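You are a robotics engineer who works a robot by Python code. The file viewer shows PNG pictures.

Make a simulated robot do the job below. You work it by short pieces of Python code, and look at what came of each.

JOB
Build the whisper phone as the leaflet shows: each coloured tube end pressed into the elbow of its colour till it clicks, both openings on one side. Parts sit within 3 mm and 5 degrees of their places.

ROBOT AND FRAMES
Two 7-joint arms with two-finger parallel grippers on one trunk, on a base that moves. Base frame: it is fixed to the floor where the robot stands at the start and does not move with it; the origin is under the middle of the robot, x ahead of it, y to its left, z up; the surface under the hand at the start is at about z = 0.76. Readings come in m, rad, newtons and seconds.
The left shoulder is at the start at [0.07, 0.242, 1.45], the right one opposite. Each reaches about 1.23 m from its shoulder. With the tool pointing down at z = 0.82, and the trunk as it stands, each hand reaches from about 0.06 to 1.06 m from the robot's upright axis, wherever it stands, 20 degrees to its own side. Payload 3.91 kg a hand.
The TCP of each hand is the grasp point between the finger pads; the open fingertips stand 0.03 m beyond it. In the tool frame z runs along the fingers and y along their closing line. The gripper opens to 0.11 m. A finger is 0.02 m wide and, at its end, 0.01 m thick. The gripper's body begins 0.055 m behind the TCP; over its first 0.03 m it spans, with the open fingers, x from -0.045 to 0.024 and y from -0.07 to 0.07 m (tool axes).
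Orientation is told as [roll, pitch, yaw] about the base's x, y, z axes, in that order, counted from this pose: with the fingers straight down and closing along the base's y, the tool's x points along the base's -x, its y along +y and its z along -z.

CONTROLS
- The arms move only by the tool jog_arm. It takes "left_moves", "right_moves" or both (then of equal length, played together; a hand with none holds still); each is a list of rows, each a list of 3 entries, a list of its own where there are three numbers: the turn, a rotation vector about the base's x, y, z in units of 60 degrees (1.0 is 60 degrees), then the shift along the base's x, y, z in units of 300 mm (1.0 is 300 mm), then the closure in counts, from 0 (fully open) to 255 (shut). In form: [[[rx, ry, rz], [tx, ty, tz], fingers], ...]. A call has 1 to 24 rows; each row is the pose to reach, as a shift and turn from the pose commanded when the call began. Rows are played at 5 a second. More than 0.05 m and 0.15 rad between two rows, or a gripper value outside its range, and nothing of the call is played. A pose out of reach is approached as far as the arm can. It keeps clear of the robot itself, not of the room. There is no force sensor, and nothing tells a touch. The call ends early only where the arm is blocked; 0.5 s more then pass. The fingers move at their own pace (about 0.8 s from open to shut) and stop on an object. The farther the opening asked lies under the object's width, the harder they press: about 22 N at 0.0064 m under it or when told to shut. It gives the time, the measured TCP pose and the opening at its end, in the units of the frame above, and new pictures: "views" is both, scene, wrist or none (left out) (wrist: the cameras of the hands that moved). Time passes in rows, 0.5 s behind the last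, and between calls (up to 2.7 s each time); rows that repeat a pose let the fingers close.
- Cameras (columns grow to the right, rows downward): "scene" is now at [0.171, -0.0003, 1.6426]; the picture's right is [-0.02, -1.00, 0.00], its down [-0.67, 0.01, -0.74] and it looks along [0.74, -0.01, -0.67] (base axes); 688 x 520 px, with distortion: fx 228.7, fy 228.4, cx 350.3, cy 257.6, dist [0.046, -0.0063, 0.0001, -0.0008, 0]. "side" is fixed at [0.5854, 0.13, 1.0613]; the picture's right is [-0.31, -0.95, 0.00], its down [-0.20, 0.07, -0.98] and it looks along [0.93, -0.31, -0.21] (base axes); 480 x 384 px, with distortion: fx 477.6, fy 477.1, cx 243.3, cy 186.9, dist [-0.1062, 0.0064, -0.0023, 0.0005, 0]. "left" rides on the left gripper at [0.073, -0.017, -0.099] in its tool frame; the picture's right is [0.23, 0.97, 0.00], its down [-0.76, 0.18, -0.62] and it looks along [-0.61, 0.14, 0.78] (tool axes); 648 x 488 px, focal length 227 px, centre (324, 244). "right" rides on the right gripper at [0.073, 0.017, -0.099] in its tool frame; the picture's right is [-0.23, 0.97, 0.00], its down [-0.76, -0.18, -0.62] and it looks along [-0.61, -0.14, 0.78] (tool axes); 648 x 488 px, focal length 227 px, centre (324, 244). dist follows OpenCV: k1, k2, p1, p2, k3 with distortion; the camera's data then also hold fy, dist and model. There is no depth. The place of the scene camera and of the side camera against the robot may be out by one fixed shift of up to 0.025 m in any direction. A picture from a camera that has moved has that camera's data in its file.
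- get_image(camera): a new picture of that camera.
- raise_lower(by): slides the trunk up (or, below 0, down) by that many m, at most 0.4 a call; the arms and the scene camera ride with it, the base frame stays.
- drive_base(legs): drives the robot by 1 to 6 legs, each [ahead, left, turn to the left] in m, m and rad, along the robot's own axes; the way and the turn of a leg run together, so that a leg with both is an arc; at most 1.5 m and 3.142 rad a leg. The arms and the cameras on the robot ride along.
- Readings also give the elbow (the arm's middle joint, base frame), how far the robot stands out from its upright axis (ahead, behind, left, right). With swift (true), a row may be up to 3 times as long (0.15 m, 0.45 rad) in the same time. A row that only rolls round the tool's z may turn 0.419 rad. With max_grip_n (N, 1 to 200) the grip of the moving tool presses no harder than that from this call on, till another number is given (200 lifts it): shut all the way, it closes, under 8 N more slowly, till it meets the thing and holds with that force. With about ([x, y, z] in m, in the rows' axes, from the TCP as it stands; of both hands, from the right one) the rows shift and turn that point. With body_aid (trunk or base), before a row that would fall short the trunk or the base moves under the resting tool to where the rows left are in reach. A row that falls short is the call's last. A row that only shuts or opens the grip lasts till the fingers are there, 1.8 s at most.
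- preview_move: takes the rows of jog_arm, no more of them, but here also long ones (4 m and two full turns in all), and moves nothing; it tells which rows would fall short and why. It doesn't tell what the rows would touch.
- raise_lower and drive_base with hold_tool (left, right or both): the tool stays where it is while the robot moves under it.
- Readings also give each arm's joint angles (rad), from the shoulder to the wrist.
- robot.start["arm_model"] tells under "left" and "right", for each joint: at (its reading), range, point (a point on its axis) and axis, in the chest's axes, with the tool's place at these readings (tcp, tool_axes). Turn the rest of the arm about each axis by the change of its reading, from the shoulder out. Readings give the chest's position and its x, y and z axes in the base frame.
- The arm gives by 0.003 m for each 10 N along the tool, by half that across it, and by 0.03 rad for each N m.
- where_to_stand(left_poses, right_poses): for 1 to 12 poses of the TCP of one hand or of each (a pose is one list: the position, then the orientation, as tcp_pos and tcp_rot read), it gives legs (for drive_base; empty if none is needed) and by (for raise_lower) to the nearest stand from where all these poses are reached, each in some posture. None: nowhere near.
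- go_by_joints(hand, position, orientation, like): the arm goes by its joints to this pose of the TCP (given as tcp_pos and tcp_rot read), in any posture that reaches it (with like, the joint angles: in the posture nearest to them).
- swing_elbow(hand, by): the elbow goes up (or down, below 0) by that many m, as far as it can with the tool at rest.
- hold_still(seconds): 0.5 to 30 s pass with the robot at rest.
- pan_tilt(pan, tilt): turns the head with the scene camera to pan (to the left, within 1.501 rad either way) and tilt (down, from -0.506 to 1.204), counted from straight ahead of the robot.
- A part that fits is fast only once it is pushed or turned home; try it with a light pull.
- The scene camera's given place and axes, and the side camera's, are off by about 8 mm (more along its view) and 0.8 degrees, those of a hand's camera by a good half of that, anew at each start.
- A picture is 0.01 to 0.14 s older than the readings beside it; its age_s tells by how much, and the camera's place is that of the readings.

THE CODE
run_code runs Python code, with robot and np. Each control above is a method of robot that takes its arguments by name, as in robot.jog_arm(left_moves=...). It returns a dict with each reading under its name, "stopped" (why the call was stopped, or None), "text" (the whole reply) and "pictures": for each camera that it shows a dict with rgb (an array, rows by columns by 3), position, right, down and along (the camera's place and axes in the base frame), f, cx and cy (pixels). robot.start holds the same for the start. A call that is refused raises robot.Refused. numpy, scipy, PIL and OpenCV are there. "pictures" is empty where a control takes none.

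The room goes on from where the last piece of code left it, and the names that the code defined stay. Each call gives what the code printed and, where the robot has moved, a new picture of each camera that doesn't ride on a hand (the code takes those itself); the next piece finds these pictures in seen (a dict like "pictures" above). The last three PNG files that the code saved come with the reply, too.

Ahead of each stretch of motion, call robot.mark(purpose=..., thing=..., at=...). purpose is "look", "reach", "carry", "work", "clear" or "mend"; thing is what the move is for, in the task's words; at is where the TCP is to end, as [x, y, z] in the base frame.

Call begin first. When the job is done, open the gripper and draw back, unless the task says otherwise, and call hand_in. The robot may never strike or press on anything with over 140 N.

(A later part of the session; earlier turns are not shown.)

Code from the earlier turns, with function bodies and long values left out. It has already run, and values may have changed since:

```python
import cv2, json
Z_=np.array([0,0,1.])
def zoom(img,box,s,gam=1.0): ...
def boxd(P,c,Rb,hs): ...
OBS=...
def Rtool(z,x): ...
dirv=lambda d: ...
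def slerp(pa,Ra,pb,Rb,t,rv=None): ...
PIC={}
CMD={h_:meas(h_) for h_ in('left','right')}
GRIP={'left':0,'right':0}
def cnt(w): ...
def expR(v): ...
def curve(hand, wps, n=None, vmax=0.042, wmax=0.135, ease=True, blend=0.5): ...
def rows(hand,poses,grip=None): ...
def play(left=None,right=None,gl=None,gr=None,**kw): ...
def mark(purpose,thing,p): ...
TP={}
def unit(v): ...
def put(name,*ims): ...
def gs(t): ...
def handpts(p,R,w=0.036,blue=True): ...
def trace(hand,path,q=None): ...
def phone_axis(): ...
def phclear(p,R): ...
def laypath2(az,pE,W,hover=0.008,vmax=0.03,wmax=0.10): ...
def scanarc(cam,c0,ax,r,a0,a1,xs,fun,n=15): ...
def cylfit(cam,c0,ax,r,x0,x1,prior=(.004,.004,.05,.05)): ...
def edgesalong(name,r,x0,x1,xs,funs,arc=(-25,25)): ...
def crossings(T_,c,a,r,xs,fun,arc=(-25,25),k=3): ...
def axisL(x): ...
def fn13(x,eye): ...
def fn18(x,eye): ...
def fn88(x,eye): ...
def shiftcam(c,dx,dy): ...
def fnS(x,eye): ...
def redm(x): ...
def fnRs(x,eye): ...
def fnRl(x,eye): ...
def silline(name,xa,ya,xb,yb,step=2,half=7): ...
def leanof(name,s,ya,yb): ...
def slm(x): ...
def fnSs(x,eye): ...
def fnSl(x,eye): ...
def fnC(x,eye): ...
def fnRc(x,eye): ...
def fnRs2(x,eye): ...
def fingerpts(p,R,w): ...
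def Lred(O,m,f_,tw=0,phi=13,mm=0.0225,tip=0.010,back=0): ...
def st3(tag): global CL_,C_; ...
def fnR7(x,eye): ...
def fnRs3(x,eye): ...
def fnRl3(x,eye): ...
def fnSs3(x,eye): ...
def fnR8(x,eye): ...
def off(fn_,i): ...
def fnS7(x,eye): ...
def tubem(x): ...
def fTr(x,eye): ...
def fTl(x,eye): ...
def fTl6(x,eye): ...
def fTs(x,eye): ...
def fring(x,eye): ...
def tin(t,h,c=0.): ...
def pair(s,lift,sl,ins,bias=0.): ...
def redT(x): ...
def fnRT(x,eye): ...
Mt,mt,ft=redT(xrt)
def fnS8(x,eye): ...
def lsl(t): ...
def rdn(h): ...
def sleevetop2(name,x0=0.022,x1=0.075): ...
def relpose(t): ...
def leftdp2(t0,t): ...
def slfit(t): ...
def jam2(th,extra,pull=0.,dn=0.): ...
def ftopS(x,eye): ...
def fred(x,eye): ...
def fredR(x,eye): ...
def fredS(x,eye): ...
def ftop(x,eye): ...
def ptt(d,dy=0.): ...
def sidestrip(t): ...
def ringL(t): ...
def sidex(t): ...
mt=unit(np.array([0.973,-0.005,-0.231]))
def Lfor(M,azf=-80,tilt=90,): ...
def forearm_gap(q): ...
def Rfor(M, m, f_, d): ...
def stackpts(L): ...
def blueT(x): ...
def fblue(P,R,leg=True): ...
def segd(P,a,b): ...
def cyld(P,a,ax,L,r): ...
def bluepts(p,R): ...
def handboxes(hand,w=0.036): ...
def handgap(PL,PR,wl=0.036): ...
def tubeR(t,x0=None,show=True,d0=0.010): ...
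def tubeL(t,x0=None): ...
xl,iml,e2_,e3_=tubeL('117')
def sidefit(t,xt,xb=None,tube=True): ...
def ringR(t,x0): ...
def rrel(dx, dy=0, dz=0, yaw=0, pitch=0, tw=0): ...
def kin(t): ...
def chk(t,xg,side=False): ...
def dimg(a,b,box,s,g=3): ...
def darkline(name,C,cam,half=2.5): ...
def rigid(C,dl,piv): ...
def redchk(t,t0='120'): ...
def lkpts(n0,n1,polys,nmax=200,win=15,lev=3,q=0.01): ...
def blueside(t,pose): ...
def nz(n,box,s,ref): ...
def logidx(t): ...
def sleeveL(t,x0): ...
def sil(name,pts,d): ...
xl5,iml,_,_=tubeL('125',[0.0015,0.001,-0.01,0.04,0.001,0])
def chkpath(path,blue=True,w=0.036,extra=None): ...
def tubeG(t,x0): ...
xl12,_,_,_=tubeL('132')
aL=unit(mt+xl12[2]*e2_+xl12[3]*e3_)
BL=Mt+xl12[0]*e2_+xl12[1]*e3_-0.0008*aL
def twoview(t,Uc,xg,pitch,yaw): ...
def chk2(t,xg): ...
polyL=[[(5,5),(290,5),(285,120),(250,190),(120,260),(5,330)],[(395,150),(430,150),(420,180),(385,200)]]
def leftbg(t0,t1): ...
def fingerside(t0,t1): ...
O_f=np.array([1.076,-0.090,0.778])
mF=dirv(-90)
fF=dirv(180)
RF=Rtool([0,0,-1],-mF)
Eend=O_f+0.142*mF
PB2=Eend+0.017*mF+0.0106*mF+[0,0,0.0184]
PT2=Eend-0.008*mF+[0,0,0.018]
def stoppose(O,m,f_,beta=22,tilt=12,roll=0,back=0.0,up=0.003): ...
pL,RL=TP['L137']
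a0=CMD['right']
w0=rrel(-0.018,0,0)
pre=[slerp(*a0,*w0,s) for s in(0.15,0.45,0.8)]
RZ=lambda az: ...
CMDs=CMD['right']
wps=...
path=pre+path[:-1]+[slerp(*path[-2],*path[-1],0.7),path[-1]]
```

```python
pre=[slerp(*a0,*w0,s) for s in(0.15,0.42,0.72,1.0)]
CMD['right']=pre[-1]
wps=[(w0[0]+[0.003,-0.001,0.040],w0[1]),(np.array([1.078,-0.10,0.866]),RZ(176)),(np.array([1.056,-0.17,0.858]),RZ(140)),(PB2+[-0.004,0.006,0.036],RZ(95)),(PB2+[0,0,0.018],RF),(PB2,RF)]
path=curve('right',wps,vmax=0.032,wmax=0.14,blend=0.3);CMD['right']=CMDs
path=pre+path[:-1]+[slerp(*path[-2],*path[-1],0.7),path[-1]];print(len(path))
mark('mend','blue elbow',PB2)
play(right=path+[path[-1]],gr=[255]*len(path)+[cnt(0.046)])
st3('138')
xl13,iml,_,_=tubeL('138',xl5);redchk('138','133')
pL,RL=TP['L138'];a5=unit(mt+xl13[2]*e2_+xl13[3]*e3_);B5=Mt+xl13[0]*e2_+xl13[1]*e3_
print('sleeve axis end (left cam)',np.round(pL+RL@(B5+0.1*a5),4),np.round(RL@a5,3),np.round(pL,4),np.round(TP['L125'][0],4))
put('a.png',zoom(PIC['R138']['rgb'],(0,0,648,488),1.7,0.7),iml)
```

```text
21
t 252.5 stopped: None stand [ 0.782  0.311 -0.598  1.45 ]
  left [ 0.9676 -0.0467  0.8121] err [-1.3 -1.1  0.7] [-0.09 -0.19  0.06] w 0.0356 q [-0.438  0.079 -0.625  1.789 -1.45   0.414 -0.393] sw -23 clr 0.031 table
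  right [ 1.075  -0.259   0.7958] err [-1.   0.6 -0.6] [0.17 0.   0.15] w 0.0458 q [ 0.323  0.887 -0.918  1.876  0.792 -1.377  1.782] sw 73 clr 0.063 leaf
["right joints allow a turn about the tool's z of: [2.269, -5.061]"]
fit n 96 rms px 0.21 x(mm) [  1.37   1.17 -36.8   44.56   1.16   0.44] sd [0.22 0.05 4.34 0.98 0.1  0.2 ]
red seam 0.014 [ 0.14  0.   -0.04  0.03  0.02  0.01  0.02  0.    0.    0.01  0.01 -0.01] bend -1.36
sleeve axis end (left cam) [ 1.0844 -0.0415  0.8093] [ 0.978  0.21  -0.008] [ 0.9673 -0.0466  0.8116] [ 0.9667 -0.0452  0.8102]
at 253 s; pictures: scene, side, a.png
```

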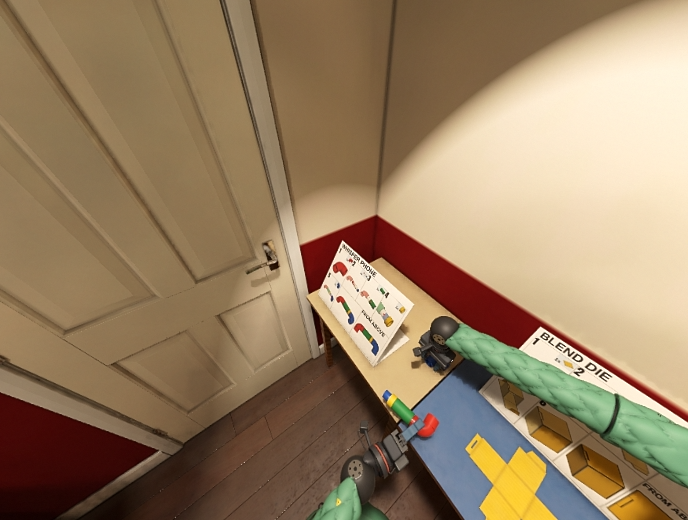

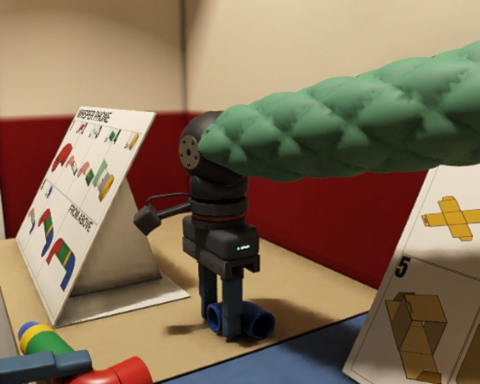

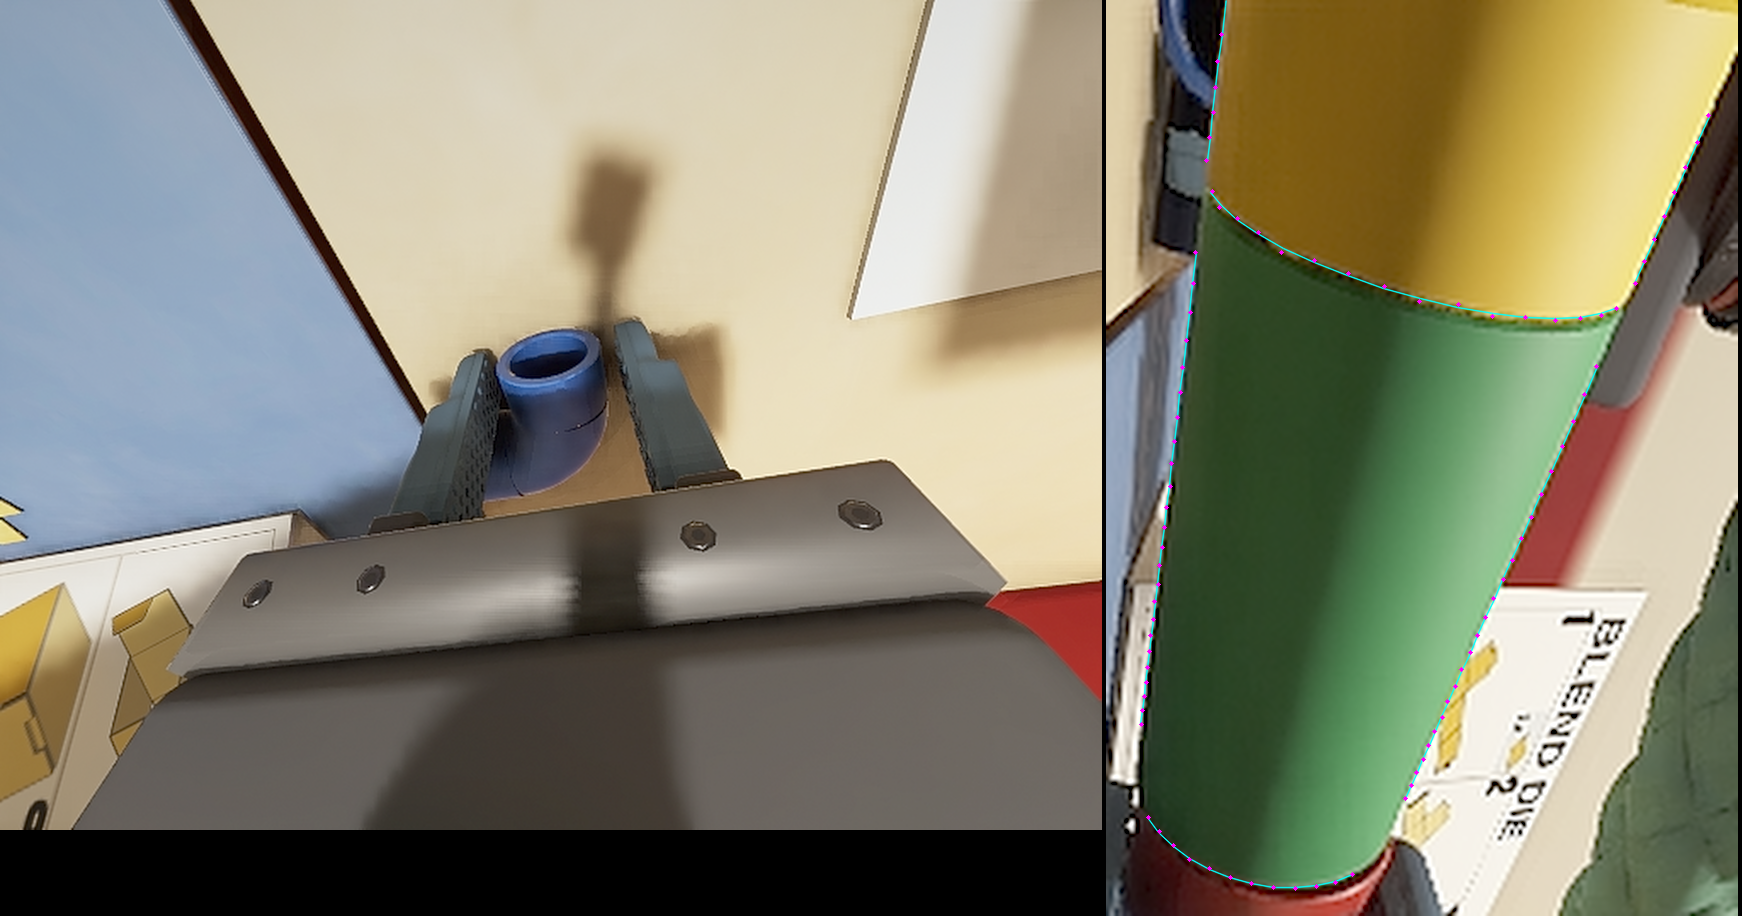

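```python
E6=np.array([1.0846,-0.0416,0.8101]);ad=unit(np.array([np.cos(np.radians(11.7)),np.sin(np.radians(11.7)),-0.008]))
RT=Rtool(np.cross(np.cross(Z_,ad),ad),-ad);PT=E6-RT@np.array([-0.008,0,0.018])
Mn=pL+RL@B5;an=ad;BP=bluepts(PB2+[0,-0.0015,0],RF)
wps=[(PB2+[0,0.001,0.048],RF),(np.array([1.056,-0.17,0.862]),RZ(135)),(np.array([1.070,-0.095,0.878]),RZ(176)),(PT+[0.002,-0.012,0.054],RT),(PT+[0.002,0,0.040],RT),(PT,RT)]
path=curve('right',wps,vmax=0.032,wmax=0.145,blend=0.3);path=path[:-1]+[slerp(*path[-2],*path[-1],0.7),path[-1]]
chkpath(path,False,0.046,BP);trace('right',path);print(len(path))
```

```text
[ 1.076 -0.259  0.81 ] tube 127 ('fing-cam', 135) {'leaf': 49, 'strut': 137} zmin 0.78 blue 6
[ 1.075 -0.256  0.835] tube 140 ('fing-cam', 141) {'leaf': 48, 'strut': 139} zmin 0.805 blue 17
[ 1.072 -0.241  0.848] tube 139 ('fing-cam', 130) {'leaf': 44, 'strut': 146} zmin 0.818 blue 27
[ 1.069 -0.225  0.851] tube 131 ('fing-cam', 117) {'leaf': 44, 'strut': 138} zmin 0.821 blue 34
[ 1.065 -0.21   0.854] tube 124 ('fing-cam', 107) {'leaf': 44, 'strut': 136} zmin 0.824 blue 42
[ 1.062 -0.195  0.857] tube 105 ('fing-cam', 101) {'leaf': 30, 'strut': 138} zmin 0.827 blue 53
[ 1.058 -0.179  0.86 ] tube 86 ('fing-cam', 98) {'leaf': 31, 'strut': 144} zmin 0.83 blue 63
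[ 1.058 -0.164  0.863] tube 69 ('fing-cam', 97) {'leaf': 37, 'strut': 152} zmin 0.833 blue 71
[ 1.06  -0.15   0.866] tube 55 ('body-cam', 92) {'leaf': 51, 'strut': 162} zmin 0.836 blue 80
[ 1.062 -0.136  0.869] tube 42 ('body-cam', 90) {'leaf': 63, 'strut': 172} zmin 0.839 blue 91
[ 1.065 -0.121  0.872] tube 31 ('fing-fing', 88) {'leaf': 68, 'strut': 179} zmin 0.842 blue 104
[ 1.068 -0.107  0.875] tube 24 ('fing-fing', 85) {'leaf': 68, 'strut': 178} zmin 0.845 blue 117
[ 1.071 -0.091  0.878] tube 21 ('body-body', 78) {'leaf': 59, 'strut': 172} zmin 0.848 blue 134
[ 1.075 -0.072  0.88 ] tube 23 ('cam-fing', 67) {'leaf': 52, 'strut': 164} zmin 0.85 blue 152
[ 1.078 -0.049  0.866] tube 15 ('cam-fing', 41) {'leaf': 56, 'strut': 166} zmin 0.836 blue 170
[ 1.078 -0.043  0.842] tube 5 ('cam-fing', 33) {'leaf': 51, 'strut': 172} zmin 0.812 blue 169
[ 1.077 -0.043  0.832] tube 5 ('wrist-body', 30) {'leaf': 48, 'strut': 174} zmin 0.802 blue 163
[ 1.077 -0.043  0.828] tube 5 ('wrist-body', 28) {'leaf': 47, 'strut': 175} zmin 0.798 blue 161
[(72, 59, 'le'), (72, 56, 'le'), (73, 49, 'le'), (73, 39, 'le'), (74, 35, 'le'), (74, 36, 'le'), (74, 42, 'le'), (74, 50, 'le'), (74, 59, 'le'), (73, 69, 'le'), (73, 73, 'le'), (72, 71, 'le'), (72, 68, 'le'), (71, 70, 'le'), (69, 69, 'bl'), (69, 69, 'le'), (69, 66, 'le'), (69, 65, 'le')] [ 0.54  0.78 -1.37  2.1   0.69 -1.47  0.49]
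18
at 253 s; pictures: none, as the robot has not moved
```

```python
mark('mend','tube',PT)
play(right=path+[path[-1]],gr=[GRIP['right']]*len(path)+[255],max_grip_n=12)
st3('139')
xl14,iml,_,_=tubeL('139',xl13);redchk('139','133')
xg,im=tubeG('139',[-0.017,0,-0.0025,0,0,0.0003,0.0003,0])
put('a.png',zoom(PIC['R139']['rgb'],(200,0,440,280),3.3,0.6),zoom(PIC['L139']['rgb'],(260,0,500,280),3.3,0.7))
```

```text
t 257.8 stopped: None stand [ 0.782  0.312 -0.598  1.451]
  left [ 0.9673 -0.0463  0.8111] err [-1.7 -0.8 -0.3] [-0.09 -0.19  0.06] w 0.0356 q [-0.438  0.077 -0.625  1.785 -1.45   0.414 -0.398] sw -24 clr 0.032 table
  right [ 1.0755 -0.0436  0.8267] err [-1.4 -0.4 -1.5] [0.21 0.1  0.04] w 0.026 q [ 0.534  0.784 -1.367  2.108  0.679 -1.468  0.496] sw 69 clr 0.069 leaf
["right joints allow a turn about the tool's z of: [3.665, -4.189]"]
fit n 96 rms px 0.23 x(mm) [  1.5    1.04 -41.91  45.23   1.28   0.42] sd [0.23 0.05 4.57 1.03 0.11 0.2 ]
red seam 0.005 [ 0.17  0.02 -0.03  0.02  0.01  0.    0.01 -0.    0.    0.    0.    0.03] bend -1.39
fit n 110 rms px 0.23 x(mm) [-18.04   0.02  -0.95   0.24  -3.52  -0.21   0.3   -0.12] sd [0.21 0.16 0.29 1.25 4.32 0.18 0.05 0.16]
at 258 s; pictures: scene, side, a.png
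```

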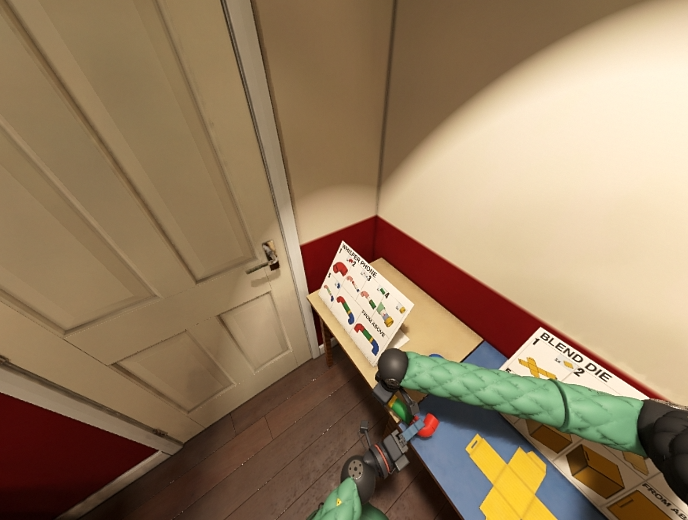

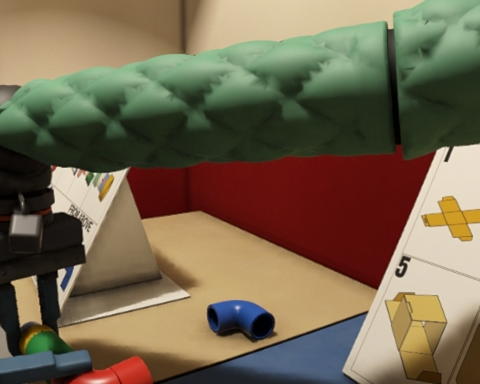

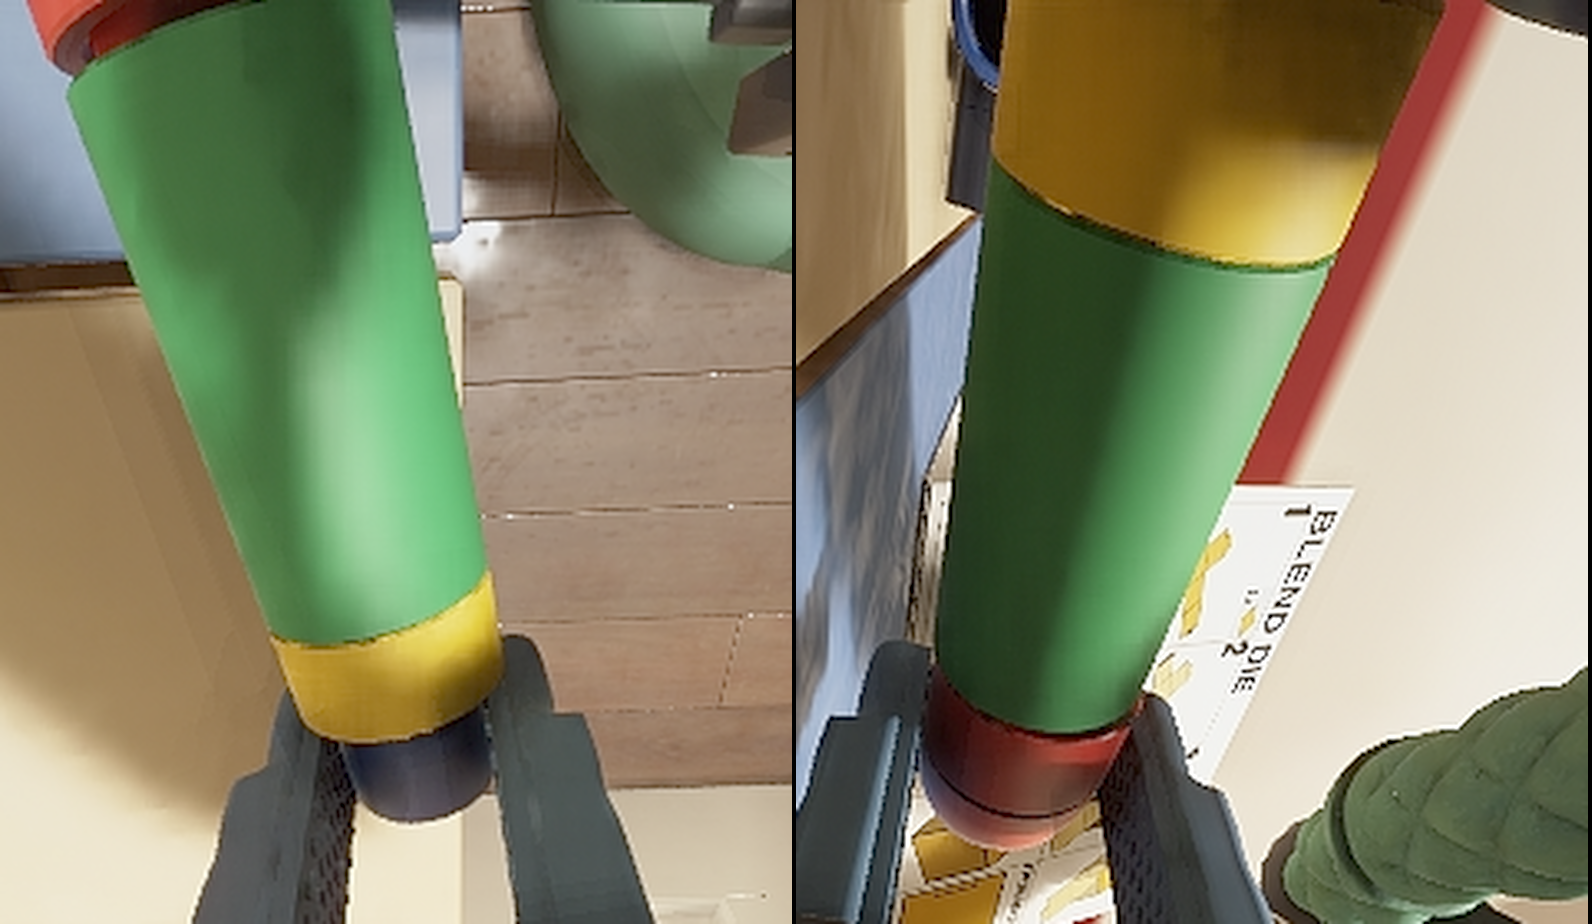

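```python
pL,RL=TP['L139'];aIr=unit(RL@aL)
p0,R0=CMD['right'];piv=pL+RL@(Mt-0.010*mt);ax=unit(np.cross(aIr,Z_))
Q=expR(ax*0.049)@expR(Z_*-0.013);pu=piv+Q@(p0-piv);Ru=Q@R0
print(np.round((pu-p0)*1e3,1))
mark('work','red tube end into the red elbow',pu-aIr*0.0055)
path=[slerp(p0,R0,pu,Ru,0.5),(pu,Ru)]+[(pu-aIr*s,Ru) for s in(0.0018,0.0037,0.0055)]
play(left=[CMD['left']]*5,right=path,max_grip_n=200)
st3('140')
xl15,iml,_,_=tubeL('140');redchk('140','133');print(np.round(xl12*1e3,2))
xg,im=tubeG('140',[-0.018,0,-0.001,0,0,0.0,0.0003,0])
put('a.png',zoom(PIC['R140']['rgb'],(200,0,440,280),3.3,0.6),zoom(PIC['L140']['rgb'],(260,0,500,280),3.3,0.7))
```

```text
[-0.7 -1.5  5. ]
t 259.3 stopped: None stand [ 0.782  0.312 -0.598  1.451]
  left [ 0.9645 -0.0462  0.8112] err [-4.5 -0.6 -0.2] [ 0.07 -0.32 -0.33] w 0.0352 q [-0.435  0.08  -0.63   1.789 -1.457  0.412 -0.387] sw -23 clr 0.031 table
  right [ 1.0697 -0.0462  0.8323] err [-1.1 -0.4 -0.6] [-0.07 -0.42 -0.2 ] w 0.0257 q [ 0.517  0.813 -1.356  2.14   0.642 -1.422  0.515] sw 70 clr 0.071 blend
["left joints allow a turn about the tool's z of: [0.0, -5.76]", "right joints allow a turn about the tool's z of: [3.665, -4.189]"]
fit n 96 rms px 0.26 x(mm) [  1.49   0.43 -25.37 -11.08  -0.77  -1.25] sd [0.24 0.06 4.58 1.17 0.1  0.22]
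red seam -0.057 [ 0.31 -0.09 -0.05 -0.   -0.04 -0.18 -0.1  -0.02 -0.01 -0.06 -0.02 -0.09] bend 0.08
[  1.09   0.51 -26.6   -9.36  -0.75  -1.01]
fit n 110 rms px 0.26 x(mm) [-18.26  -0.    -0.57  -1.01  -8.85  -0.09   0.3   -0.02] sd [0.23 0.17 0.32 1.28 4.62 0.19 0.05 0.16]
at 259 s; pictures: scene, side, a.png
```

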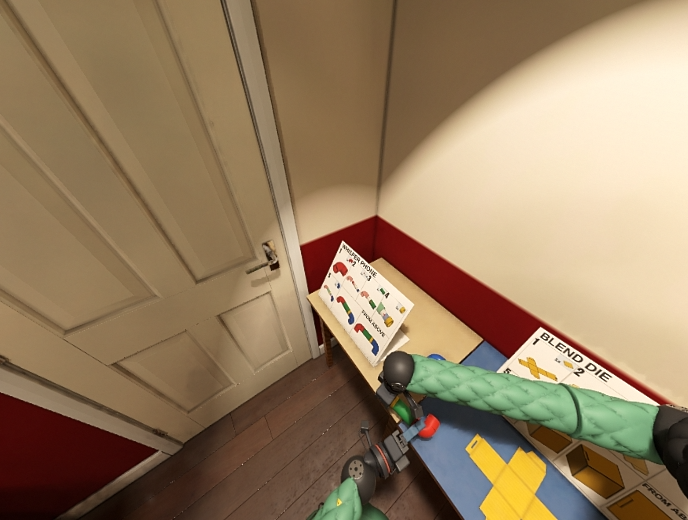

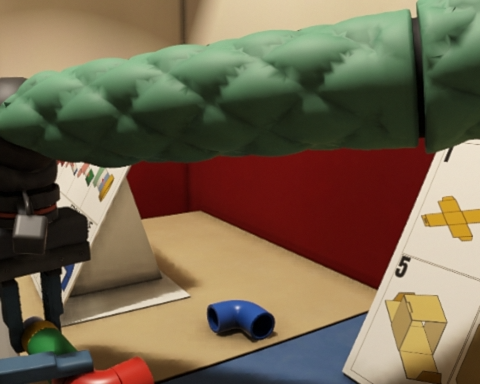

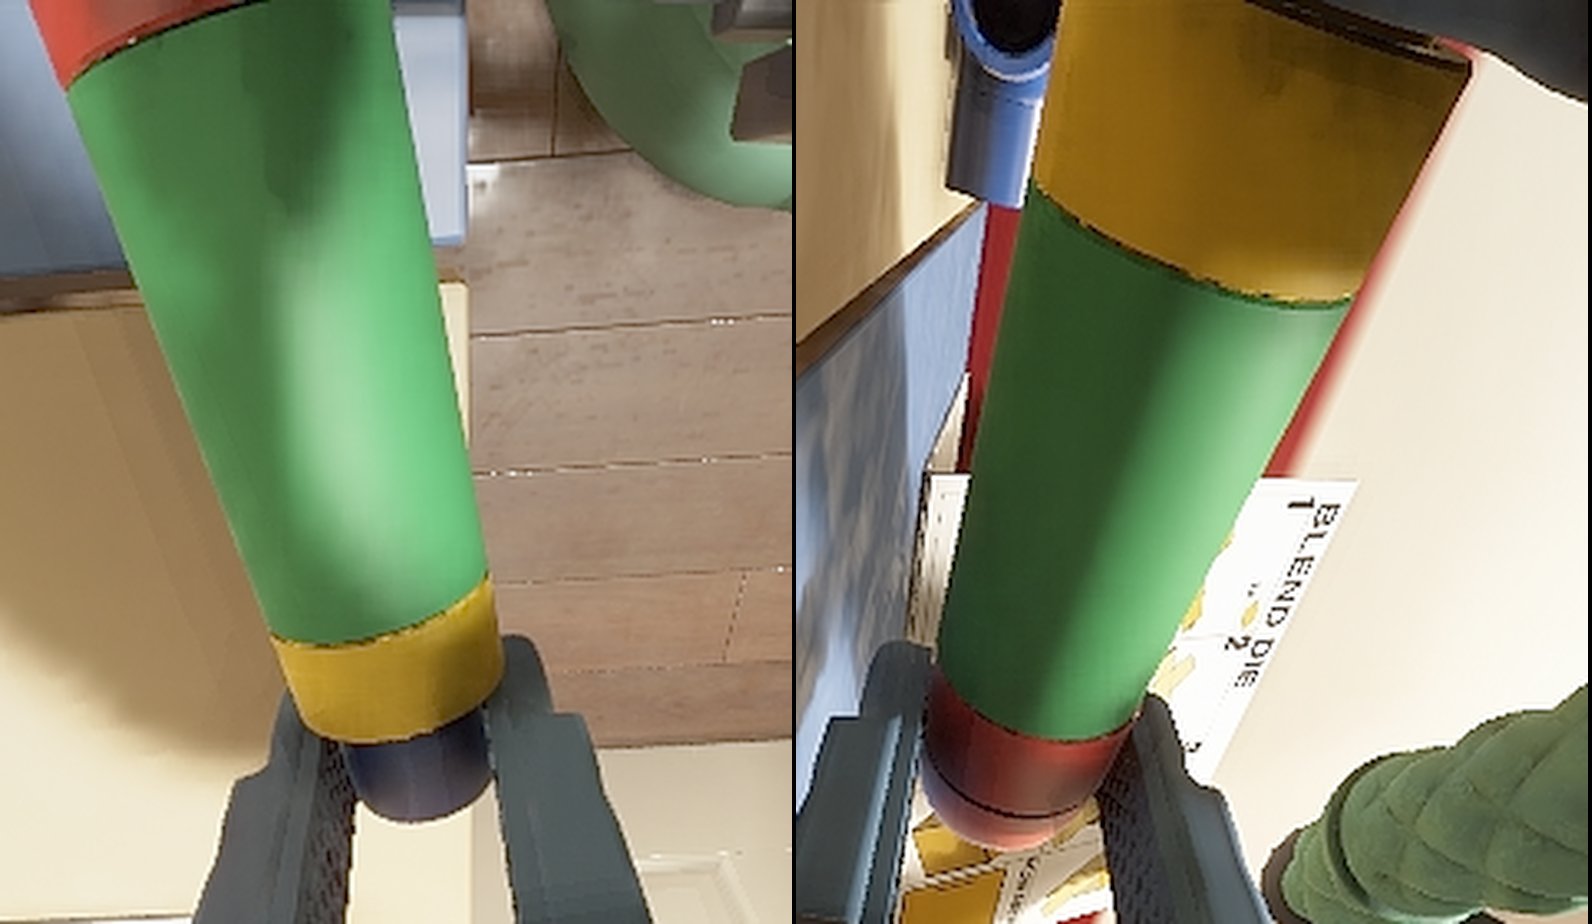

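```python
p0,R0=CMD['right']
mark('clear','red elbow',CMD['left'][0])
play(left=[CMD['left']]*3,right=[(p0+aIr*0.002,R0),(p0+aIr*0.0035,R0),(p0+aIr*0.0035,R0)],gl=[255,255,cnt(0.0445)])
st3('141')
xl16,iml,_,_=tubeL('141')
xg,im=tubeG('141',[-0.018,0,-0.001,0,0,0.0,0.0003,0])
put('a.png',zoom(PIC['R141']['rgb'],(200,0,440,280),3.3,0.6),zoom(PIC['L141']['rgb'],(260,0,500,280),3.3,0.7))
put('b.png',*dimg('R140','R141',(200,0,300,50),6))
put('c.png',*dimg('D140','D141',(0,300,160,384),4))
```

```text
t 260.2 stopped: None stand [ 0.782  0.312 -0.598  1.451]
  left [ 0.9662 -0.0446  0.811 ] err [-2.7  0.9 -0.4] [ 0.08 -0.32 -0.22] w 0.0441 q [-0.435  0.082 -0.628  1.789 -1.456  0.412 -0.387] sw -23 clr 0.032 table
  right [ 1.0719 -0.0428  0.8345] err [-2.3  2.3  1.4] [-0.02 -0.06 -0.25] w 0.0257 q [ 0.52   0.808 -1.356  2.138  0.648 -1.431  0.515] sw 69 clr 0.071 blend
["left joints allow a turn about the tool's z of: [0.0, -5.76]", "right joints allow a turn about the tool's z of: [3.665, -4.189]"]
fit n 96 rms px 0.27 x(mm) [  1.65  -1.18 -17.88  -9.46  -0.99  -1.97] sd [0.23 0.06 4.4  1.21 0.1  0.22]
fit n 110 rms px 0.25 x(mm) [-17.96   0.04  -1.08  -1.26   2.12  -0.23   0.3   -0.03] sd [0.22 0.17 0.29 1.26 4.36 0.19 0.05 0.17]
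at 260 s; pictures: scene, side, a.png, b.png, c.png
```

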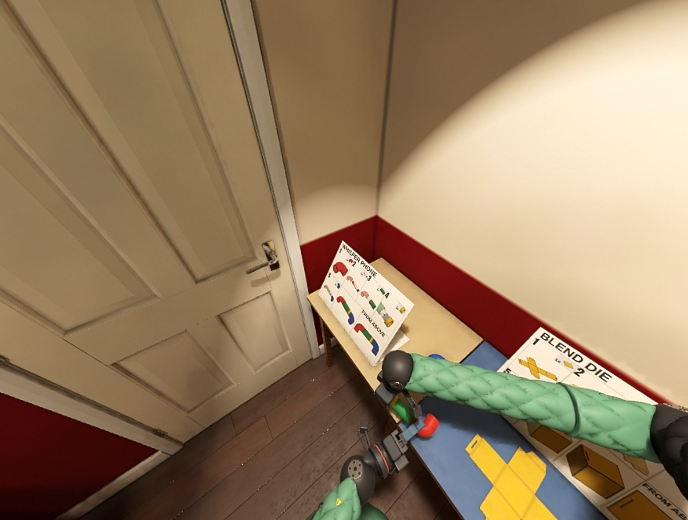

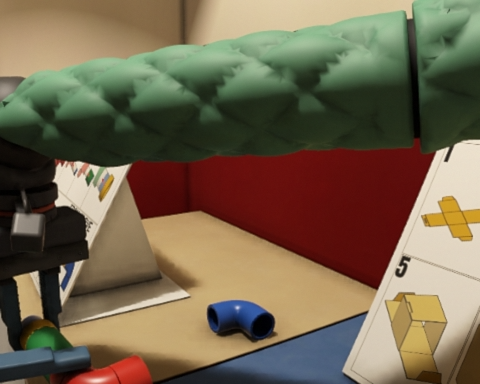

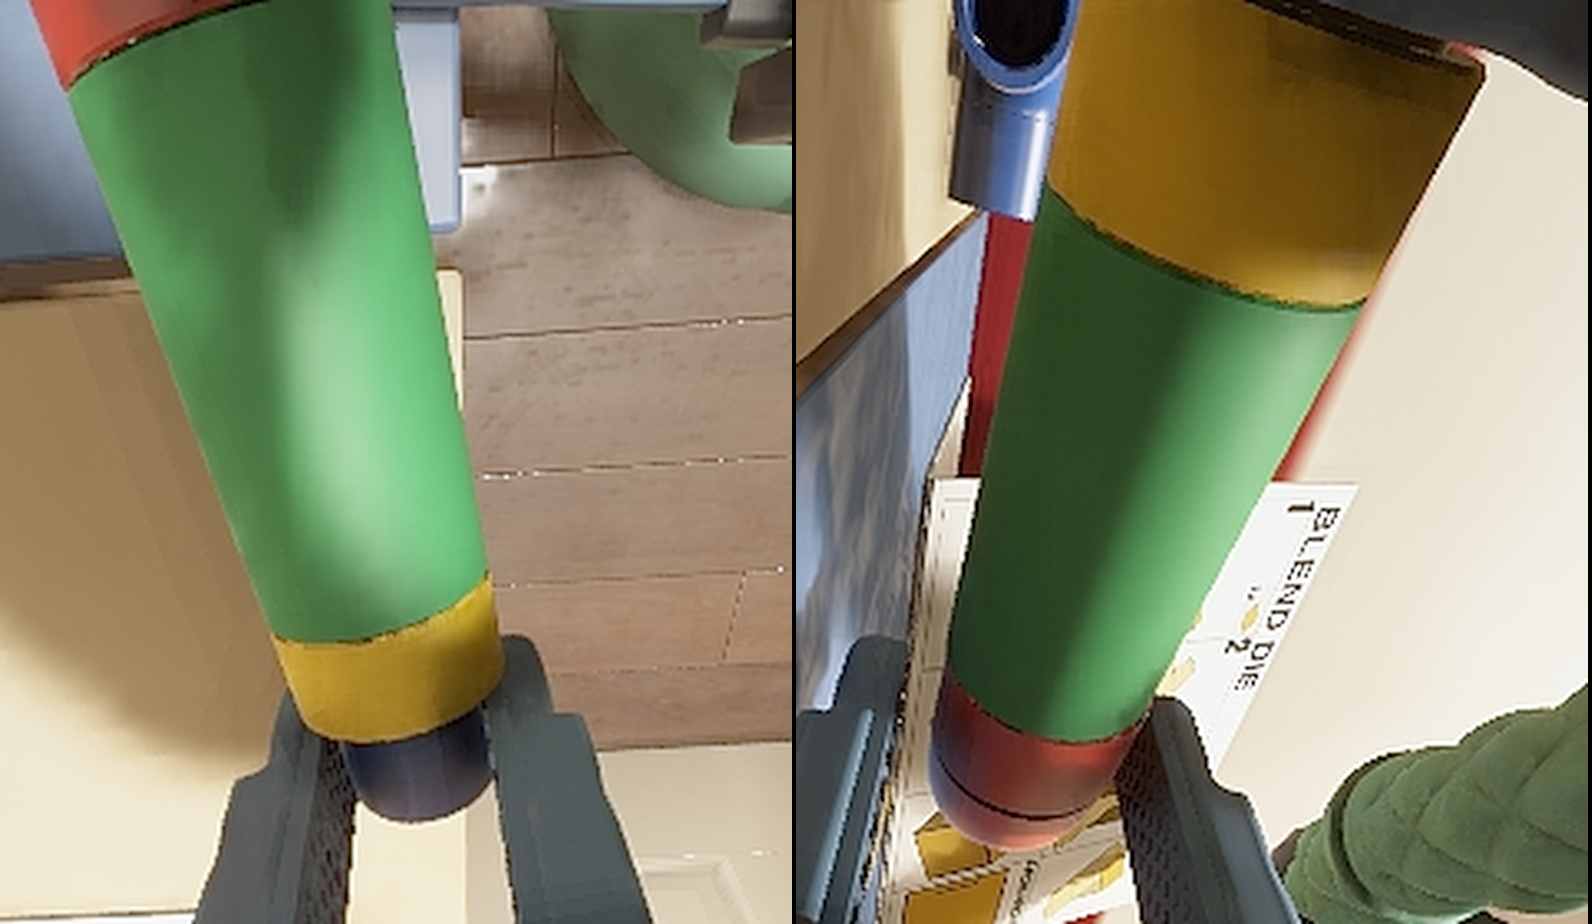

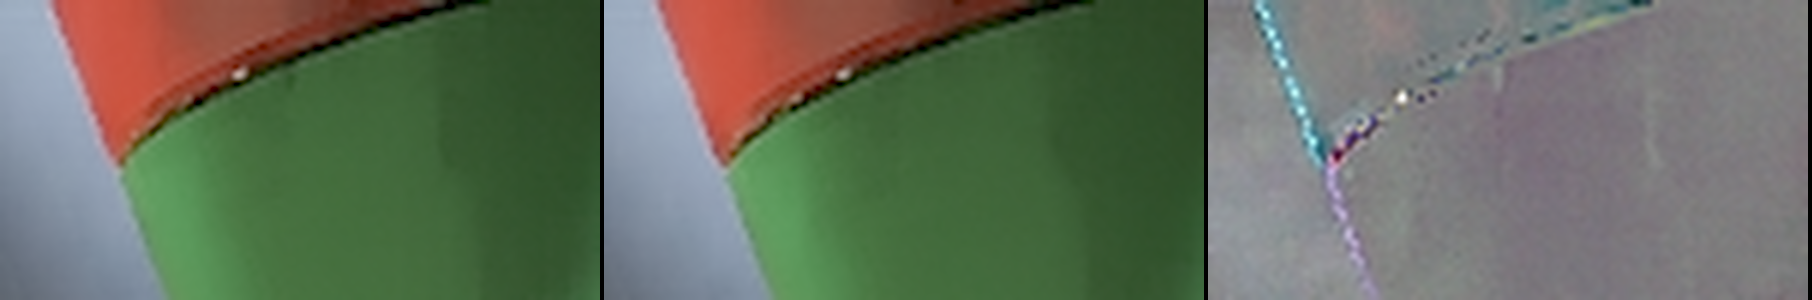

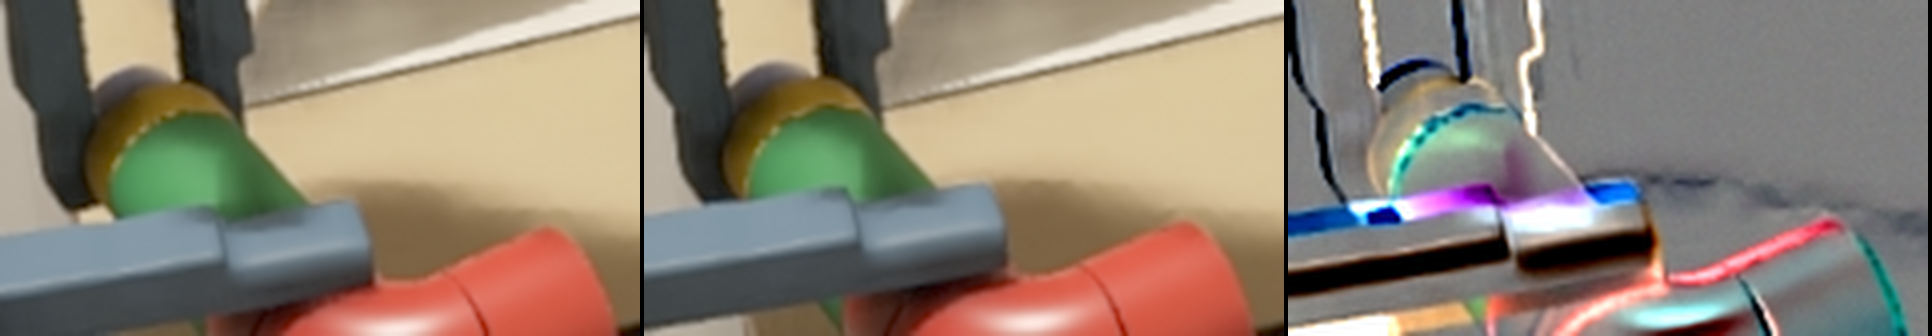

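```python
TE=np.array([-0.009,0,0.0183]);TA=unit(np.array([1,-0.001,-0.003]))
def subpts(p,R):
    th=np.linspace(0,2*np.pi,12,endpoint=False);O=TE+np.array([0.142,0,0]);P=[]
    for s in np.linspace(0.021,0.12,16): P+=[TE+[s,0.018*np.cos(t),0.018*np.sin(t)] for t in th]
    for s in np.linspace(0.022,0.048,4): P+=[O+[0.018*np.cos(t),-s,0.018*np.sin(t)] for t in th]
    for a_ in np.linspace(0,np.pi/2,7):
        e=np.array([np.sin(a_),np.cos(a_),0]);c=O+np.array([-0.022,-0.022,0])+0.022*e
        P+=[c+0.018*(np.cos(t)*e+np.sin(t)*np.array([0,0,1.])) for t in th]
    return p+np.array(P)@R.T
def lgap(P,PL,w):
    o={}
    bx=handboxes('left',w);bx.pop('fing')
    for s in(1,-1):
        for nm,(z0,z1,th) in{'a':(-.055,.003,.021),'b':(.003,.018,.014),'c':(.018,.03,.01)}.items():
            ys=sorted([s*w/2,s*(w/2+th)]);bx['f%s%d'%(nm,s)]=([-.01,ys[0],z0],[.01,ys[1],z1])
    for k,(lo,hi) in bx.items():
        lo,hi=np.array(lo),np.array(hi);o[k]=boxd(P,PL[0]+PL[1]@(lo+hi)/2,PL[1],(hi-lo)/2).min()
    k=min(o,key=o.get);return k,round(o[k]*1e3)
RFt=RF@expR(np.array([0,-0.003,0]))   # tube level
PT2=Eend-RFt@TE+[0,0,0.001];print(PT2,RFt@TA)
SP=stoppose(O_f,mF,fF,22,12,0,back=0.018)[:2]
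l0=CMD['left'];lb=(l0[0]-0.062*l0[1][:,2]+[0,0,0.0015],l0[1])
lpre=[slerp(*l0,*lb,s) for s in(0.15,0.5,0.85)]
CMD['left']=lpre[-1];lrest=curve('left',[(lb[0]+[0.008,0.008,0],lb[1]),(SP[0]+[-0.02,0.045,0.012],slerp(*l0,*SP,0.8)[1]),(SP[0]-0.02*SP[1][:,2],SP[1]),SP],n=17,blend=0.3);CMD['left']=l0
r0=CMD['right']
wps=[(np.array([1.072,-0.085,0.826]),RZ(178)),(np.array([1.060,-0.16,0.816]),RZ(138)),(PT2+[-0.003,0.004,0.014],RZ(94)),(PT2+[0,0,0.006],RFt),(PT2,RFt)]
rp=curve('right',wps,vmax=0.03,wmax=0.135,blend=0.3);rp=[r0]*2+rp[:-1]+[slerp(*rp[-2],*rp[-1],0.75),rp[-1]]
lp=lpre+lrest;n=max(len(lp),len(rp));lp+=[lp[-1]]*(n-len(lp));rp+=[rp[-1]]*(n-len(rp));print(n)
gl=[GRIP['left']]*5+[255]*(n-5)
for i,(PL,PR) in enumerate(zip(lp,rp)):
    P=subpts(*PR);H=handpts(*PR,0.027,False);FL=fingerpts(*PL,0.044 if i<8 else 0);FL=FL[FL[:,1]<-0.025]
    print(i,np.round(PL[0],3),np.round(PR[0],3),'phone-left',lgap(P,PL,0.044 if i<7 else 0.02),list(handgap(PL,PR,0.044).items())[0],'leaf',round(boxd(np.r_[P,H],*OBS['leaf']).min()*1e3),'blue',round(np.linalg.norm(np.r_[P,H][:,None]-BP[None],axis=2).min()*1e3),'z',round(P[:,2].min(),4),'nmax',round(P[:,1].max(),3),'Lz',round(FL[:,2].min(),3) if len(FL) else '-')
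trace('left',lp);trace('right',rp)
print(robot.preview_move(left_moves=rows('left',lp),right_moves=rows('right',rp))['text'])
```

```text
[ 1.076      -0.22294514  0.79727292] [-9.9999500e-04  9.9999950e-01 -8.9999469e-09]
20
0 [ 0.969 -0.036  0.812] [ 1.074 -0.045  0.833] phone-left ('fc-1', 4) ('wrist-body', 34) leaf 52 blue 162 z 0.7913 nmax -0.03 Lz 0.769
1 [ 0.971 -0.015  0.814] [ 1.074 -0.045  0.833] phone-left ('fc-1', 11) ('body-body', 43) leaf 52 blue 162 z 0.7913 nmax -0.03 Lz 0.777
2 [0.972 0.007 0.815] [ 1.074 -0.055  0.831] phone-left ('fc-1', 31) ('fing-cam', 52) leaf 49 blue 154 z 0.7909 nmax -0.039 Lz -
3 [0.974 0.011 0.815] [ 1.073 -0.074  0.828] phone-left ('fc-1', 43) ('fing-cam', 52) leaf 54 blue 140 z 0.79 nmax -0.056 Lz -
4 [0.979 0.018 0.816] [ 1.071 -0.092  0.825] phone-left ('fc-1', 54) ('fing-cam', 55) leaf 60 blue 123 z 0.7886 nmax -0.063 Lz -
5 [0.988 0.02  0.815] [ 1.069 -0.107  0.823] phone-left ('fc-1', 58) ('fing-cam', 57) leaf 61 blue 108 z 0.7868 nmax -0.062 Lz -
6 [0.998 0.019 0.814] [ 1.066 -0.121  0.821] phone-left ('fc-1', 60) ('fing-cam', 59) leaf 57 blue 95 z 0.7849 nmax -0.062 Lz -
7 [1.008 0.02  0.813] [ 1.064 -0.135  0.819] phone-left ('fc-1', 61) ('fing-cam', 62) leaf 47 blue 86 z 0.783 nmax -0.061 Lz -
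8 [1.018 0.019 0.812] [ 1.062 -0.149  0.817] phone-left ('fc-1', 64) ('fing-cam', 65) leaf 34 blue 75 z 0.7812 nmax -0.062 Lz -
9 [1.027 0.018 0.811] [ 1.061 -0.162  0.816] phone-left ('fc-1', 64) ('fing-cam', 68) leaf 30 blue 64 z 0.7797 nmax -0.061 Lz -
10 [1.036 0.016 0.81 ] [ 1.063 -0.172  0.815] phone-left ('fc-1', 61) ('fing-cam', 70) leaf 27 blue 56 z 0.7787 nmax -0.06 Lz -
11 [1.046 0.014 0.809] [ 1.065 -0.182  0.814] phone-left ('fc1', 57) ('fing-cam', 74) leaf 35 blue 49 z 0.7779 nmax -0.059 Lz -
12 [1.055 0.011 0.807] [ 1.067 -0.192  0.813] phone-left ('fc1', 53) ('fing-cam', 80) leaf 45 blue 42 z 0.7771 nmax -0.06 Lz -
13 [1.064 0.007 0.806] [ 1.069 -0.202  0.813] phone-left ('fc1', 50) ('fing-cam', 87) leaf 42 blue 35 z 0.7763 nmax -0.062 Lz 0.81
14 [1.072 0.002 0.804] [ 1.072 -0.212  0.811] phone-left ('fc1', 46) ('fing-cam', 94) leaf 41 blue 28 z 0.7751 nmax -0.066 Lz 0.789
15 [ 1.079 -0.005  0.802] [ 1.074 -0.22   0.807] phone-left ('fc1', 42) ('fing-cam', 95) leaf 46 blue 21 z 0.7703 nmax -0.07 Lz 0.786
16 [ 1.086 -0.012  0.8  ] [ 1.076 -0.222  0.8  ] phone-left ('fc-1', 38) ('fing-cam', 88) leaf 47 blue 20 z 0.763 nmax -0.072 Lz 0.782
17 [ 1.09  -0.021  0.797] [ 1.076 -0.223  0.797] phone-left ('fc-1', 31) ('fing-cam', 81) leaf 46 blue 19 z 0.7606 nmax -0.072 Lz 0.78
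18 [ 1.088 -0.028  0.796] [ 1.076 -0.223  0.797] phone-left ('fc-1', 23) ('fing-cam', 75) leaf 46 blue 19 z 0.7606 nmax -0.072 Lz 0.775
19 [ 1.086 -0.032  0.795] [ 1.076 -0.223  0.797] phone-left ('fc-1', 19) ('fing-cam', 73) leaf 46 blue 19 z 0.7606 nmax -0.072 Lz 0.774
[(-23, 42, 'ta'), (-23, 64, 'ta'), (-23, 85, 'ta'), (-23, 89, 'ta'), (-22, 96, 'ta'), (-17, 98, 'ta'), (-12, 99, 'ta'), (-7, 100, 'ta'), (-3, 99, 'ta'), (1, 98, 'ta'), (5, 97, 'ta'), (8, 95, 'ta'), (11, 91, 'ta'), (13, 87, 'ta'), (15, 82, 'ta'), (17, 75, 'ta'), (18, 68, 'ta'), (18, 59, 'ta'), (18, 51, 'ta'), (17, 47, 'ta')] [-0.13  0.31 -0.69  1.75 -1.61  0.64  0.08]
[(69, 71, 'le'), (69, 71, 'le'), (70, 66, 'le'), (71, 61, 'le'), (71, 62, 'le'), (72, 65, 'le'), (72, 62, 'le'), (72, 54, 'le'), (73, 47, 'le'), (73, 41, 'le'), (72, 37, 'le'), (72, 34, 'le'), (71, 34, 'le'), (71, 38, 'le'), (70, 45, 'le'), (69, 53, 'le'), (69, 52, 'le'), (69, 52, 'le'), (69, 52, 'le'), (69, 52, 'le')] [ 0.28  0.84 -0.91  1.91  0.74 -1.41  1.82]
every row is in reach
at 260 s; pictures: scene, side
```

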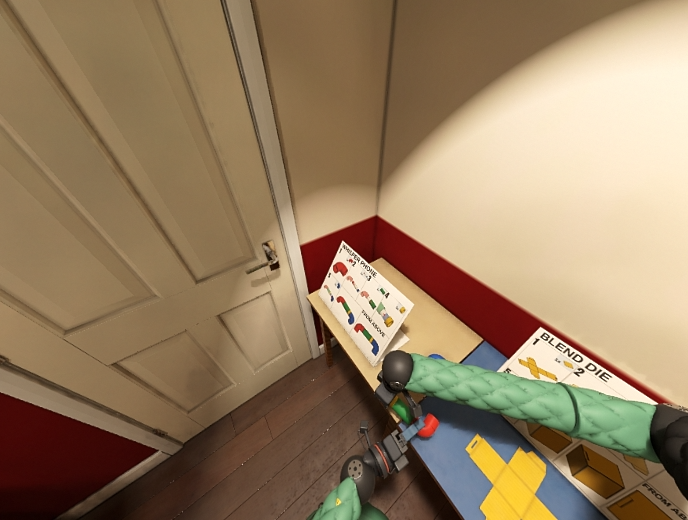

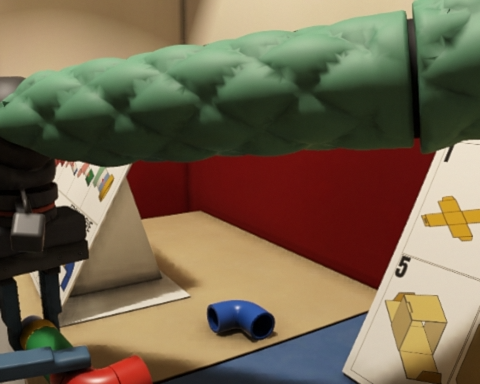

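```python
wps=[(np.array([1.072,-0.085,0.826]),RZ(178)),(np.array([1.060,-0.16,0.816]),RZ(138)),(PT2+[-0.003,0.004,0.015],RZ(94)),(PT2+[0,0,0.008],RFt),(PT2+[0,0,0.002],RFt)]
rp=curve('right',wps,vmax=0.03,wmax=0.135,blend=0.3);rp=[r0]*2+rp[:-1]+[slerp(*rp[-2],*rp[-1],0.75),rp[-1]]
lp=lpre+lrest;n=max(len(lp),len(rp));lp+=[lp[-1]]*(n-len(lp));rp+=[rp[-1]]*(n-len(rp))
gl=[GRIP['left']]*5+[255]*(n-5)
mark('carry','red elbow with tube, sleeve and ring',PT2)
play(left=lp,right=rp,gl=gl)
st3('142')
xg,im=tubeG('142',[-0.018,0,-0.001,0,0,0.0,0.0003,0])
put('a.png',zoom(PIC['R142']['rgb'],(0,0,648,488),1.5,0.7),zoom(PIC['L142']['rgb'],(0,0,648,488),1.5,0.7))
put('b.png',zoom(PIC['D142']['rgb'],(0,240,320,384),5,0.7))
```

```text
t 264.5 stopped: None stand [ 0.783  0.312 -0.597  1.45 ]
  left [ 1.0852 -0.0334  0.7945] err [-1.  -1.1 -0.2] [-0.32  0.07  0.01] w 0.0001 q [-0.131  0.316 -0.702  1.763 -1.606  0.628  0.08 ] sw 17 clr 0.046 table
  right [ 1.0762 -0.2232  0.7987] err [ 0.2 -0.2 -0.6] [ 0.06 -0.06  0.21] w 0.0257 q [ 0.295  0.864 -0.918  1.927  0.744 -1.408  1.834] sw 70 clr 0.056 leaf
["left joints allow a turn about the tool's z of: [2.967, -2.967]", "right joints allow a turn about the tool's z of: [2.269, -5.236]"]
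fit n 110 rms px 0.19 x(mm) [-18.06   0.04  -1.65  -1.39  10.84  -0.08   0.3    0.06] sd [0.2  0.18 0.27 1.23 4.19 0.18 0.05 0.17]
at 265 s; pictures: scene, side, a.png, b.png
```

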